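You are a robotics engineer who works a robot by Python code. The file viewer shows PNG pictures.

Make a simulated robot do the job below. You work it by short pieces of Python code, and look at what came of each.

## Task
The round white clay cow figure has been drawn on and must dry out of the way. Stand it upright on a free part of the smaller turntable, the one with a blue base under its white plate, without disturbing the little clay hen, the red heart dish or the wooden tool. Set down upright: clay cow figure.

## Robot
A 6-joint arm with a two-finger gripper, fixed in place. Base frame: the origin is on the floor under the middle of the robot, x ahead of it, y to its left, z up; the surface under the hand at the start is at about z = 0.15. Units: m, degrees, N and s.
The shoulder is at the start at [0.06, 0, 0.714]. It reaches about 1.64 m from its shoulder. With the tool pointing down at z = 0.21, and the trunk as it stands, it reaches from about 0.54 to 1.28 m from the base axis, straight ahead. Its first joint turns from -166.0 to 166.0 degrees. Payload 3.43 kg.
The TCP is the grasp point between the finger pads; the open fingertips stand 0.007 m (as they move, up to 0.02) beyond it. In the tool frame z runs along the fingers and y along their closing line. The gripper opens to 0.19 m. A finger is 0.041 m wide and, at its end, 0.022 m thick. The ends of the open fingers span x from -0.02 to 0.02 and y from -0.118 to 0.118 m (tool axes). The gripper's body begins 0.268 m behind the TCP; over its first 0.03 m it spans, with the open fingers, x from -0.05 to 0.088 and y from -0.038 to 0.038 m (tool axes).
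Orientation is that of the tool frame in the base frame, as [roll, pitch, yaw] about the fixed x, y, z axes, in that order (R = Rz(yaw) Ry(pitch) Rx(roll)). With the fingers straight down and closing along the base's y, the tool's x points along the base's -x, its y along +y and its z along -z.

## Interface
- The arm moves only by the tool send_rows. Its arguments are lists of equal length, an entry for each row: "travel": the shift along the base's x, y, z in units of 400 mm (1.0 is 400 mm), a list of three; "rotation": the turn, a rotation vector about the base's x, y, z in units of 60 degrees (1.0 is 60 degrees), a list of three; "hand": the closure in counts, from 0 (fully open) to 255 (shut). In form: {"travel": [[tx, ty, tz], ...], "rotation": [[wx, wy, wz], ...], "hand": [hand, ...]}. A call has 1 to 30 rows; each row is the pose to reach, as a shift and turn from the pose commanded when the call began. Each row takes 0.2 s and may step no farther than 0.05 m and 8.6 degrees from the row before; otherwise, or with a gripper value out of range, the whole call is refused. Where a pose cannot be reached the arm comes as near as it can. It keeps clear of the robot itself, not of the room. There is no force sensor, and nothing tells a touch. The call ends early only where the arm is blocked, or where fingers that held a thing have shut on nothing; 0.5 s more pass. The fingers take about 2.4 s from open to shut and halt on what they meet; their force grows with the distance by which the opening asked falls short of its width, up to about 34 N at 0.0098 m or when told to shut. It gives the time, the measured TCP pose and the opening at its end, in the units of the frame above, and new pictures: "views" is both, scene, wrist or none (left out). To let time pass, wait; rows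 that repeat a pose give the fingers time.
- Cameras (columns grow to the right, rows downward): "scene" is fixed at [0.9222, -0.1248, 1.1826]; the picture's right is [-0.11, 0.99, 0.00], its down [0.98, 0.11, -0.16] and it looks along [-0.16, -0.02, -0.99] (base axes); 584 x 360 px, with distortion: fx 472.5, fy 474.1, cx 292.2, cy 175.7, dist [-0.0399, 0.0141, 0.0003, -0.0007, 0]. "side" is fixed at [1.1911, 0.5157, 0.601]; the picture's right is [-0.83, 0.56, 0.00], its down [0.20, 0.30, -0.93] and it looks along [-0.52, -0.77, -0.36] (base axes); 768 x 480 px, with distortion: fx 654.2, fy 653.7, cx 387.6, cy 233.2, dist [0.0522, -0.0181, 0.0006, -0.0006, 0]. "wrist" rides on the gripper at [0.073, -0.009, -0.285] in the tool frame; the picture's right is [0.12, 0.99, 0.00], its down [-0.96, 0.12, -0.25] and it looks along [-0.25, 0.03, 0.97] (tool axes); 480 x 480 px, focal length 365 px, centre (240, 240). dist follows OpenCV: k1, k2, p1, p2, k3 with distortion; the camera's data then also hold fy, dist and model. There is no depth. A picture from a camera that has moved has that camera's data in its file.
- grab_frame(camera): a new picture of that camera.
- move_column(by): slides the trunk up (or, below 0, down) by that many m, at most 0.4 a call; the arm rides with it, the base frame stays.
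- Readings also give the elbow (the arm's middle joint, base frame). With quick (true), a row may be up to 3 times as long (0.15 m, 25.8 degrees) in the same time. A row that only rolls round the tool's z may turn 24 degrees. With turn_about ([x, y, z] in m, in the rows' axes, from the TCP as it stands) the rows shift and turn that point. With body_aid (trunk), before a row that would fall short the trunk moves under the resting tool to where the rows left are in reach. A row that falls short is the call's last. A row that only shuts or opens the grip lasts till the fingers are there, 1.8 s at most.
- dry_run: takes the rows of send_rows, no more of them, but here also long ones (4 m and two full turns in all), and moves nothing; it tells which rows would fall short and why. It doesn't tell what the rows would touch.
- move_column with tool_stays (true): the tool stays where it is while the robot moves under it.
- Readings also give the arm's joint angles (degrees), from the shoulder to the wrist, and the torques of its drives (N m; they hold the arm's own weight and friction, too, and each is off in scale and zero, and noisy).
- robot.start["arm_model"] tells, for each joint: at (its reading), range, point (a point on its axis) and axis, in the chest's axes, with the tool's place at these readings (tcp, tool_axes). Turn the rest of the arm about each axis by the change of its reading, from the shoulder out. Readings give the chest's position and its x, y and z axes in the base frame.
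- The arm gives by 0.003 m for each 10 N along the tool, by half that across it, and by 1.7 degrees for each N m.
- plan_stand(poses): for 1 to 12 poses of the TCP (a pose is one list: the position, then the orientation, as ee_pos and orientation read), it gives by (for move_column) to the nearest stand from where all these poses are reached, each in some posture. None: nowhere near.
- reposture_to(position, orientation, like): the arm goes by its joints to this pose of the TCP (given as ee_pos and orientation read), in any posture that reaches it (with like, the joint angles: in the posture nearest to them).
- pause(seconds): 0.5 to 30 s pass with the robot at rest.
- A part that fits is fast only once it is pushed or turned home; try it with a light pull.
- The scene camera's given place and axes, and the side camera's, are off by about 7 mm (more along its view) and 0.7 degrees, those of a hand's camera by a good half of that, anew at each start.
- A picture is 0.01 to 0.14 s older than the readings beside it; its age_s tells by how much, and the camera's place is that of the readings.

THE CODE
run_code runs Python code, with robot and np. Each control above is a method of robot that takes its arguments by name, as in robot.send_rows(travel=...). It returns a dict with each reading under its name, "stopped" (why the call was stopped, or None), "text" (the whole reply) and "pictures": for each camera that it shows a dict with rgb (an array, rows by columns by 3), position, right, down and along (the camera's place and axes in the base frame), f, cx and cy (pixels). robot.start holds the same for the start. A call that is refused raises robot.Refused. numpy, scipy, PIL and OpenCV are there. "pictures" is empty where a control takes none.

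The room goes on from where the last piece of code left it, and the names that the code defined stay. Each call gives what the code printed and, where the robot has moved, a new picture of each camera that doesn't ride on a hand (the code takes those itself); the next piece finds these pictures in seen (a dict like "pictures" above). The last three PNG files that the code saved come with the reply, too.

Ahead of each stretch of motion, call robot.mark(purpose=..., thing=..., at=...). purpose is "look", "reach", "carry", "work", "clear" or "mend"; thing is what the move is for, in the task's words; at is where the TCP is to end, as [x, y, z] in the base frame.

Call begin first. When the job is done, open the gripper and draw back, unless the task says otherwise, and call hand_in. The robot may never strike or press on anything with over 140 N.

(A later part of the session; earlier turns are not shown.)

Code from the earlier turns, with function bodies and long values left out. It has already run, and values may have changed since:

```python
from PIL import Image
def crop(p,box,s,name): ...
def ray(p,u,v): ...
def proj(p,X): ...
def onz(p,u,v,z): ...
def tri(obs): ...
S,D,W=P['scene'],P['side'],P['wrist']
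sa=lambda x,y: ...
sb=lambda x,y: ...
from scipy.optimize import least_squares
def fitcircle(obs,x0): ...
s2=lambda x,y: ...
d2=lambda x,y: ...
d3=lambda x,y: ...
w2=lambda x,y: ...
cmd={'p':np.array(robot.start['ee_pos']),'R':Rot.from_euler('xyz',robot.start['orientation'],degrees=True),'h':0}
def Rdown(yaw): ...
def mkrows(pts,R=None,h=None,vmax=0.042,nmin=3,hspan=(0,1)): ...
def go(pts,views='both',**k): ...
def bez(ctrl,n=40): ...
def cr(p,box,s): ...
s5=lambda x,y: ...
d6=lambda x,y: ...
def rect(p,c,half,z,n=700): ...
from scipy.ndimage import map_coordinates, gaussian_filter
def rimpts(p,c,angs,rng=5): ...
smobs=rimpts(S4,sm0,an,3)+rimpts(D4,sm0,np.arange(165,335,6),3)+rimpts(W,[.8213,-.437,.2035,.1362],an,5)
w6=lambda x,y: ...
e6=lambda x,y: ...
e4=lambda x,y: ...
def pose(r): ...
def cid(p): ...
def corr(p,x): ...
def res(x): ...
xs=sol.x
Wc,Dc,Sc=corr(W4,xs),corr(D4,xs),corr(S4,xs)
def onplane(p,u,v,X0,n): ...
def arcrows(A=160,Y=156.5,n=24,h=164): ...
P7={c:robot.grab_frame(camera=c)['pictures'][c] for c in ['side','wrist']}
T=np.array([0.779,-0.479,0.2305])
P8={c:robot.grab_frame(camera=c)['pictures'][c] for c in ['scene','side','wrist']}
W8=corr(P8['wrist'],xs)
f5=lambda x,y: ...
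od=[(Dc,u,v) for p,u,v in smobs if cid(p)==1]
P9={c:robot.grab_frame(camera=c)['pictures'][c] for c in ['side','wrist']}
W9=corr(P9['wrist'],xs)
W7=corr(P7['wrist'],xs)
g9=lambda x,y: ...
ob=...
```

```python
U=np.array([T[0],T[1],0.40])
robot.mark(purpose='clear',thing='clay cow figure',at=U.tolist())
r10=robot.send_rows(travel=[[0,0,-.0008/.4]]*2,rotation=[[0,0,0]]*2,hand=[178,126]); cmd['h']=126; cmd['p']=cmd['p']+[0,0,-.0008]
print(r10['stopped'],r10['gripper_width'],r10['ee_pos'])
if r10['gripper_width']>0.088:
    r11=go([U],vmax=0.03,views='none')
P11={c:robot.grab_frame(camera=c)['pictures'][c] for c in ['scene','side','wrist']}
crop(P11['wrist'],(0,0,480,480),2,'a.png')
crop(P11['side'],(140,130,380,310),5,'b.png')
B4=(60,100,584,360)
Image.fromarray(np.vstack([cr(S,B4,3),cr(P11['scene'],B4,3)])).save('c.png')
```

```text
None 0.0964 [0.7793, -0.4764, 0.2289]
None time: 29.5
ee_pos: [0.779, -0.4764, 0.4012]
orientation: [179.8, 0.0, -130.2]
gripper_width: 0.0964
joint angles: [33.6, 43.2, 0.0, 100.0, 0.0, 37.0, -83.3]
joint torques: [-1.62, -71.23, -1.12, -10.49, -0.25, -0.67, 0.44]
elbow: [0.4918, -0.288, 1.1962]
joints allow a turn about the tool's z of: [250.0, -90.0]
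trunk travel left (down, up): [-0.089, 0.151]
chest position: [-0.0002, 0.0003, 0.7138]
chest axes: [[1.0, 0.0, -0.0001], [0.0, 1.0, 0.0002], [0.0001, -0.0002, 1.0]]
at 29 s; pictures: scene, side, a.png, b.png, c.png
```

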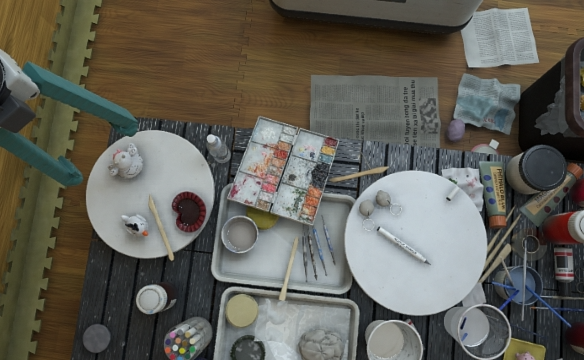

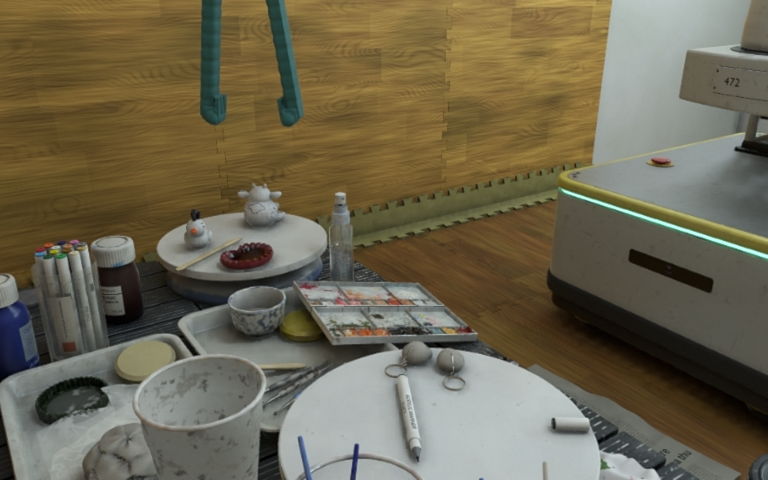

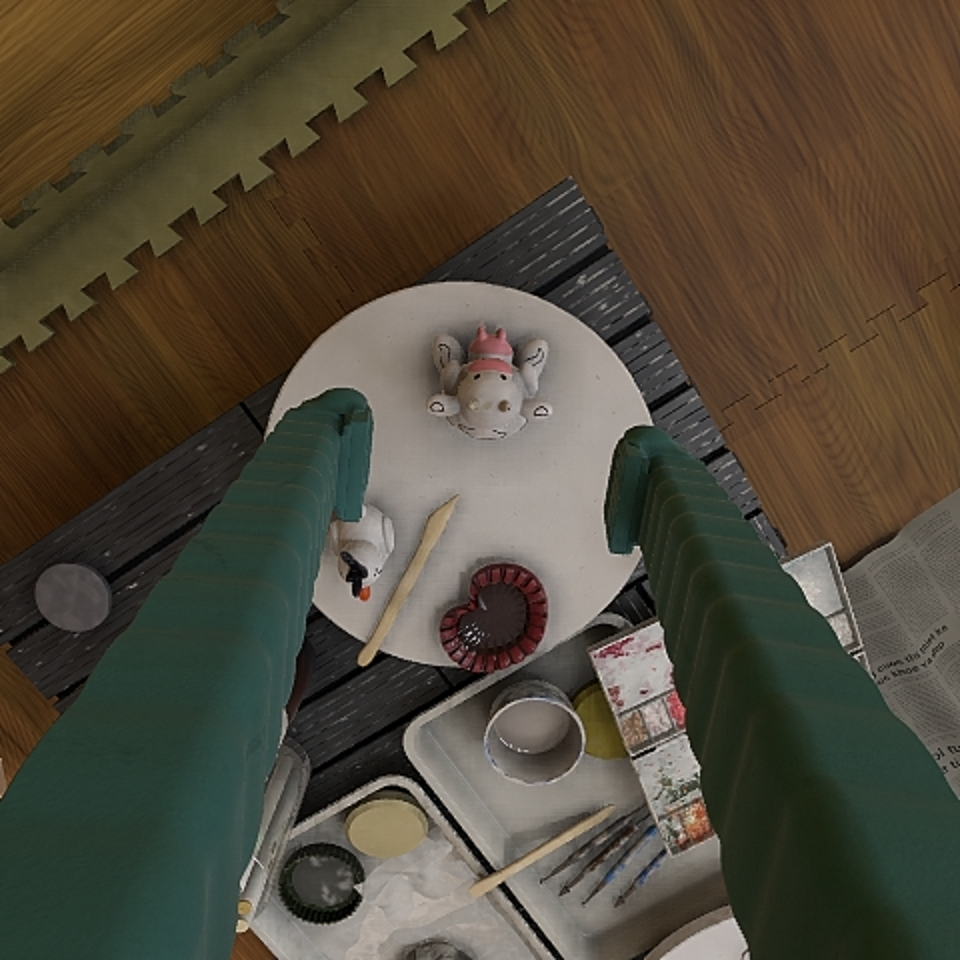

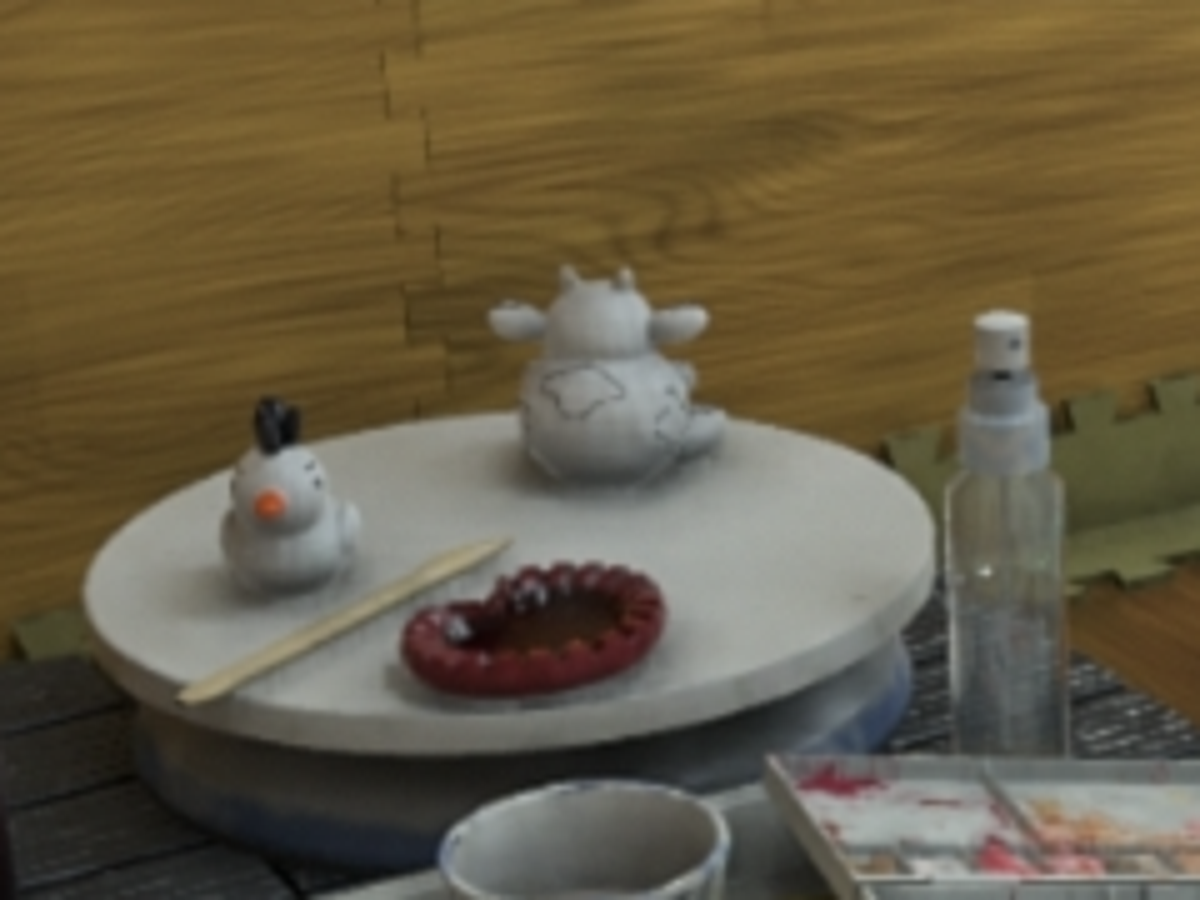

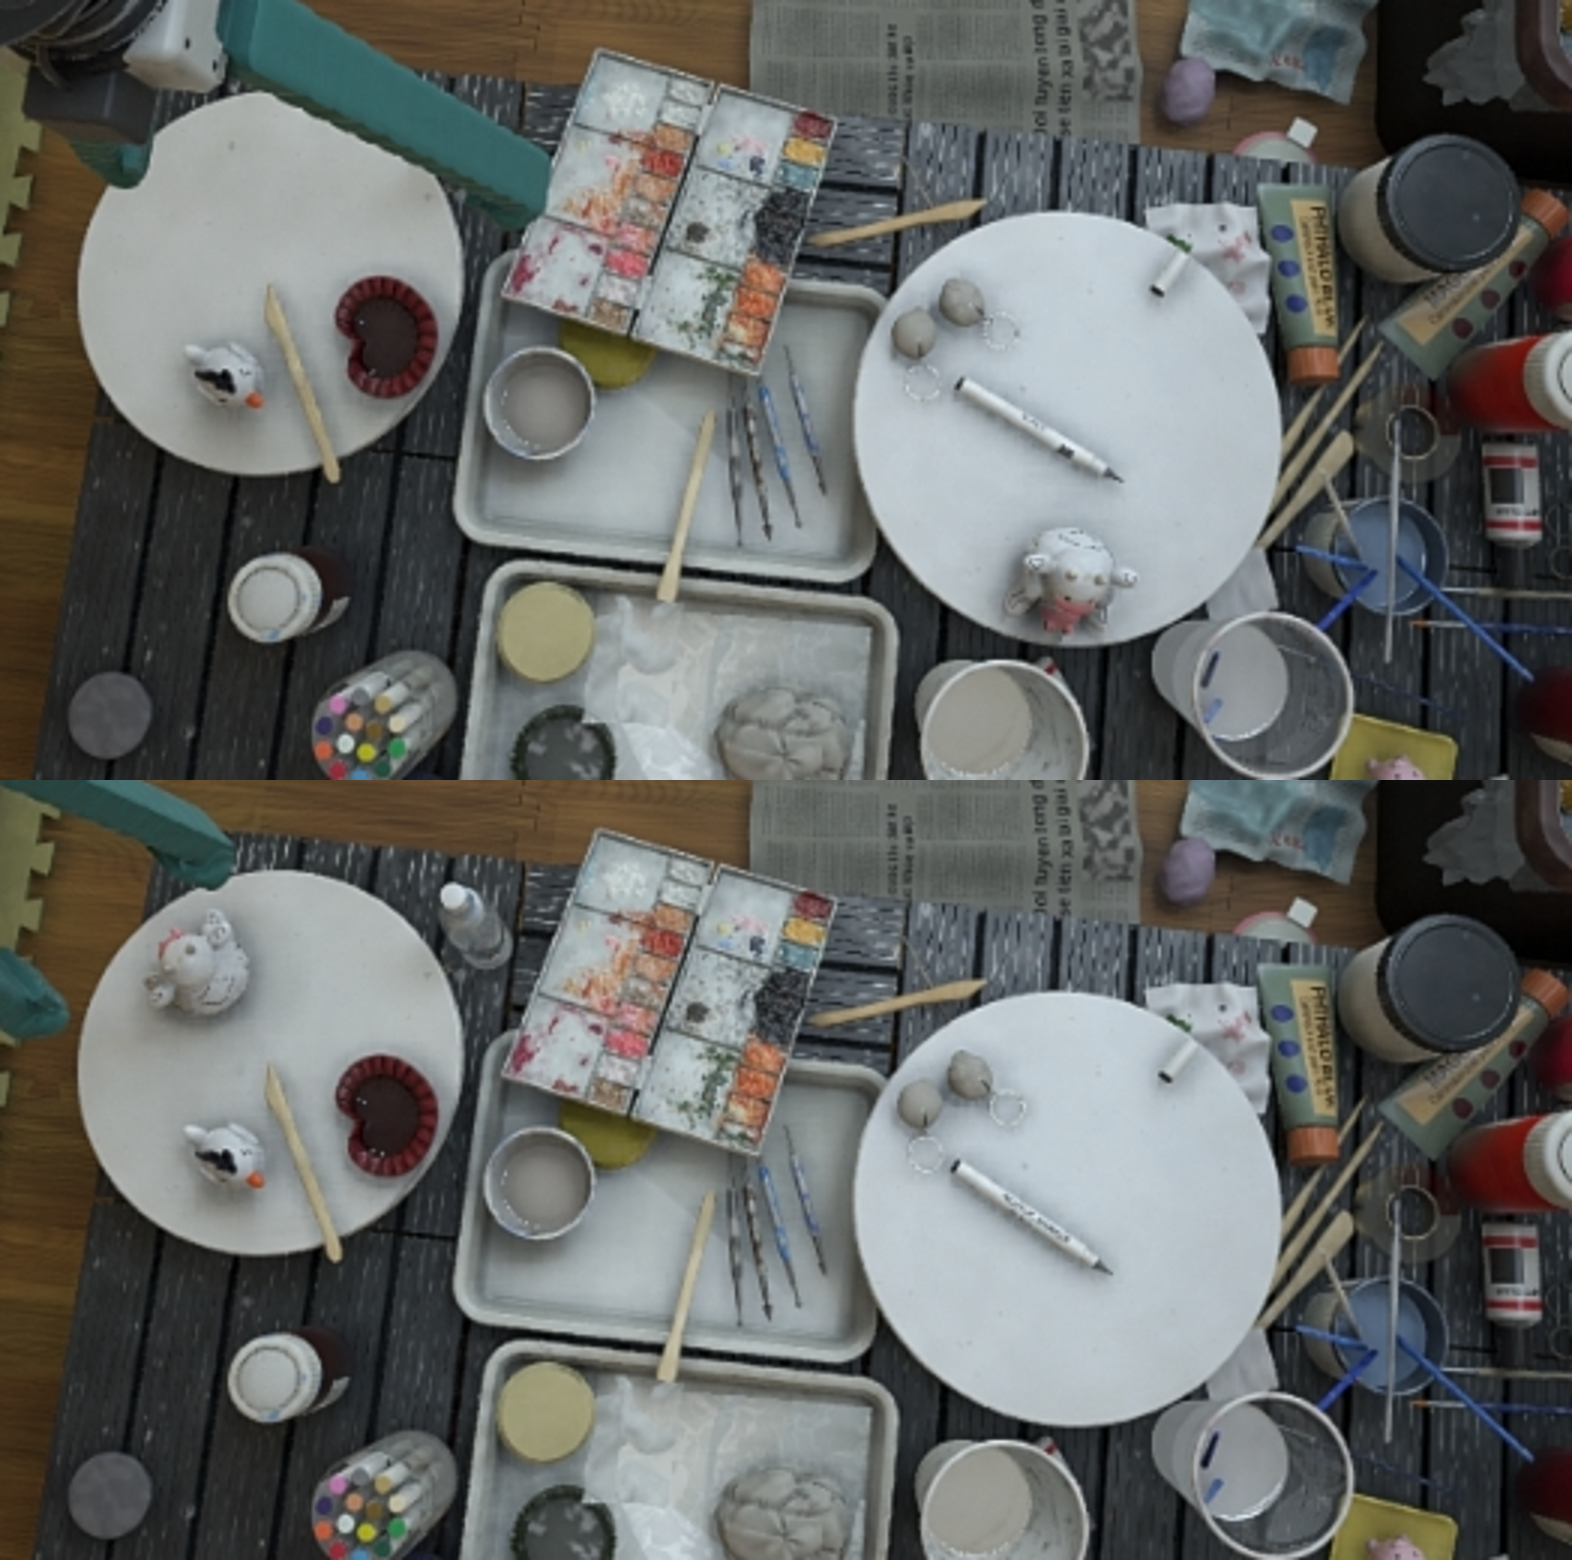

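```python
P12={c:robot.grab_frame(camera=c)['pictures'][c] for c in ['scene','side']}
for c in P12:
    d=np.abs(gaussian_filter(P12[c]['rgb'].mean(2),1)-gaussian_filter(P11[c]['rgb'].mean(2),1)); print(c,d.max())
crop(P12['scene'],(0,0,584,360),2,'a.png')
```

```text
scene 1.602074140957214
side 1.664154443101424
at 29 s; pictures: a.png
```

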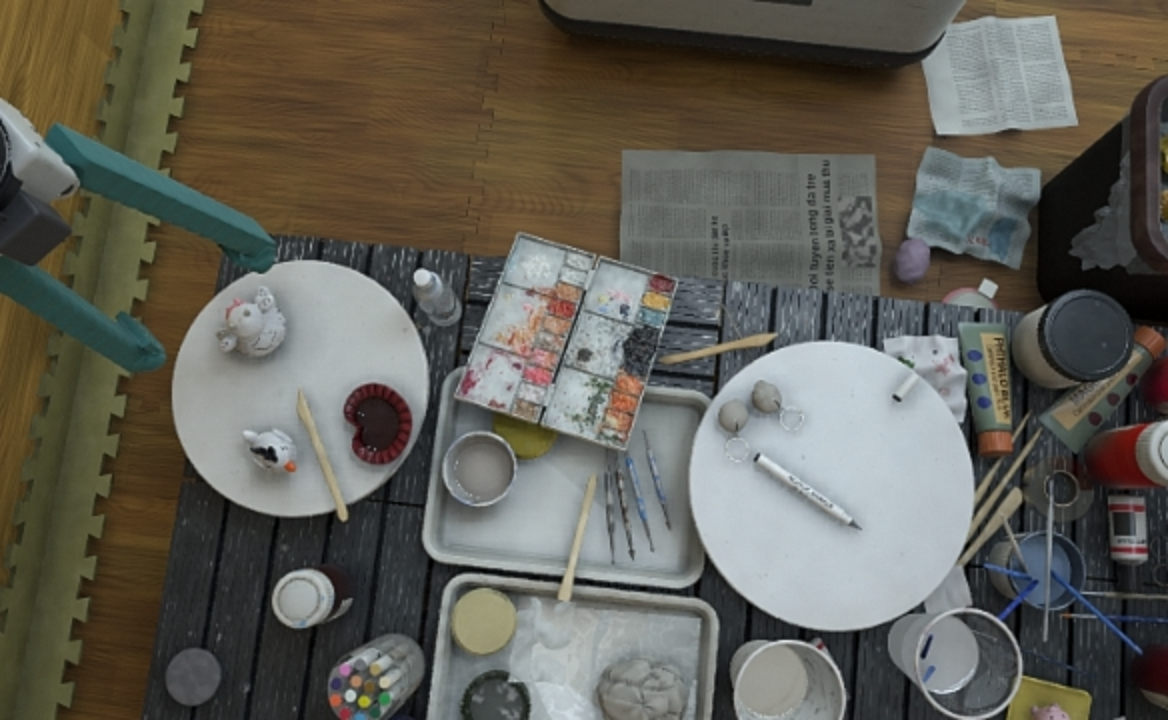

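Request:
hand_in()

```text
Handed in.
```

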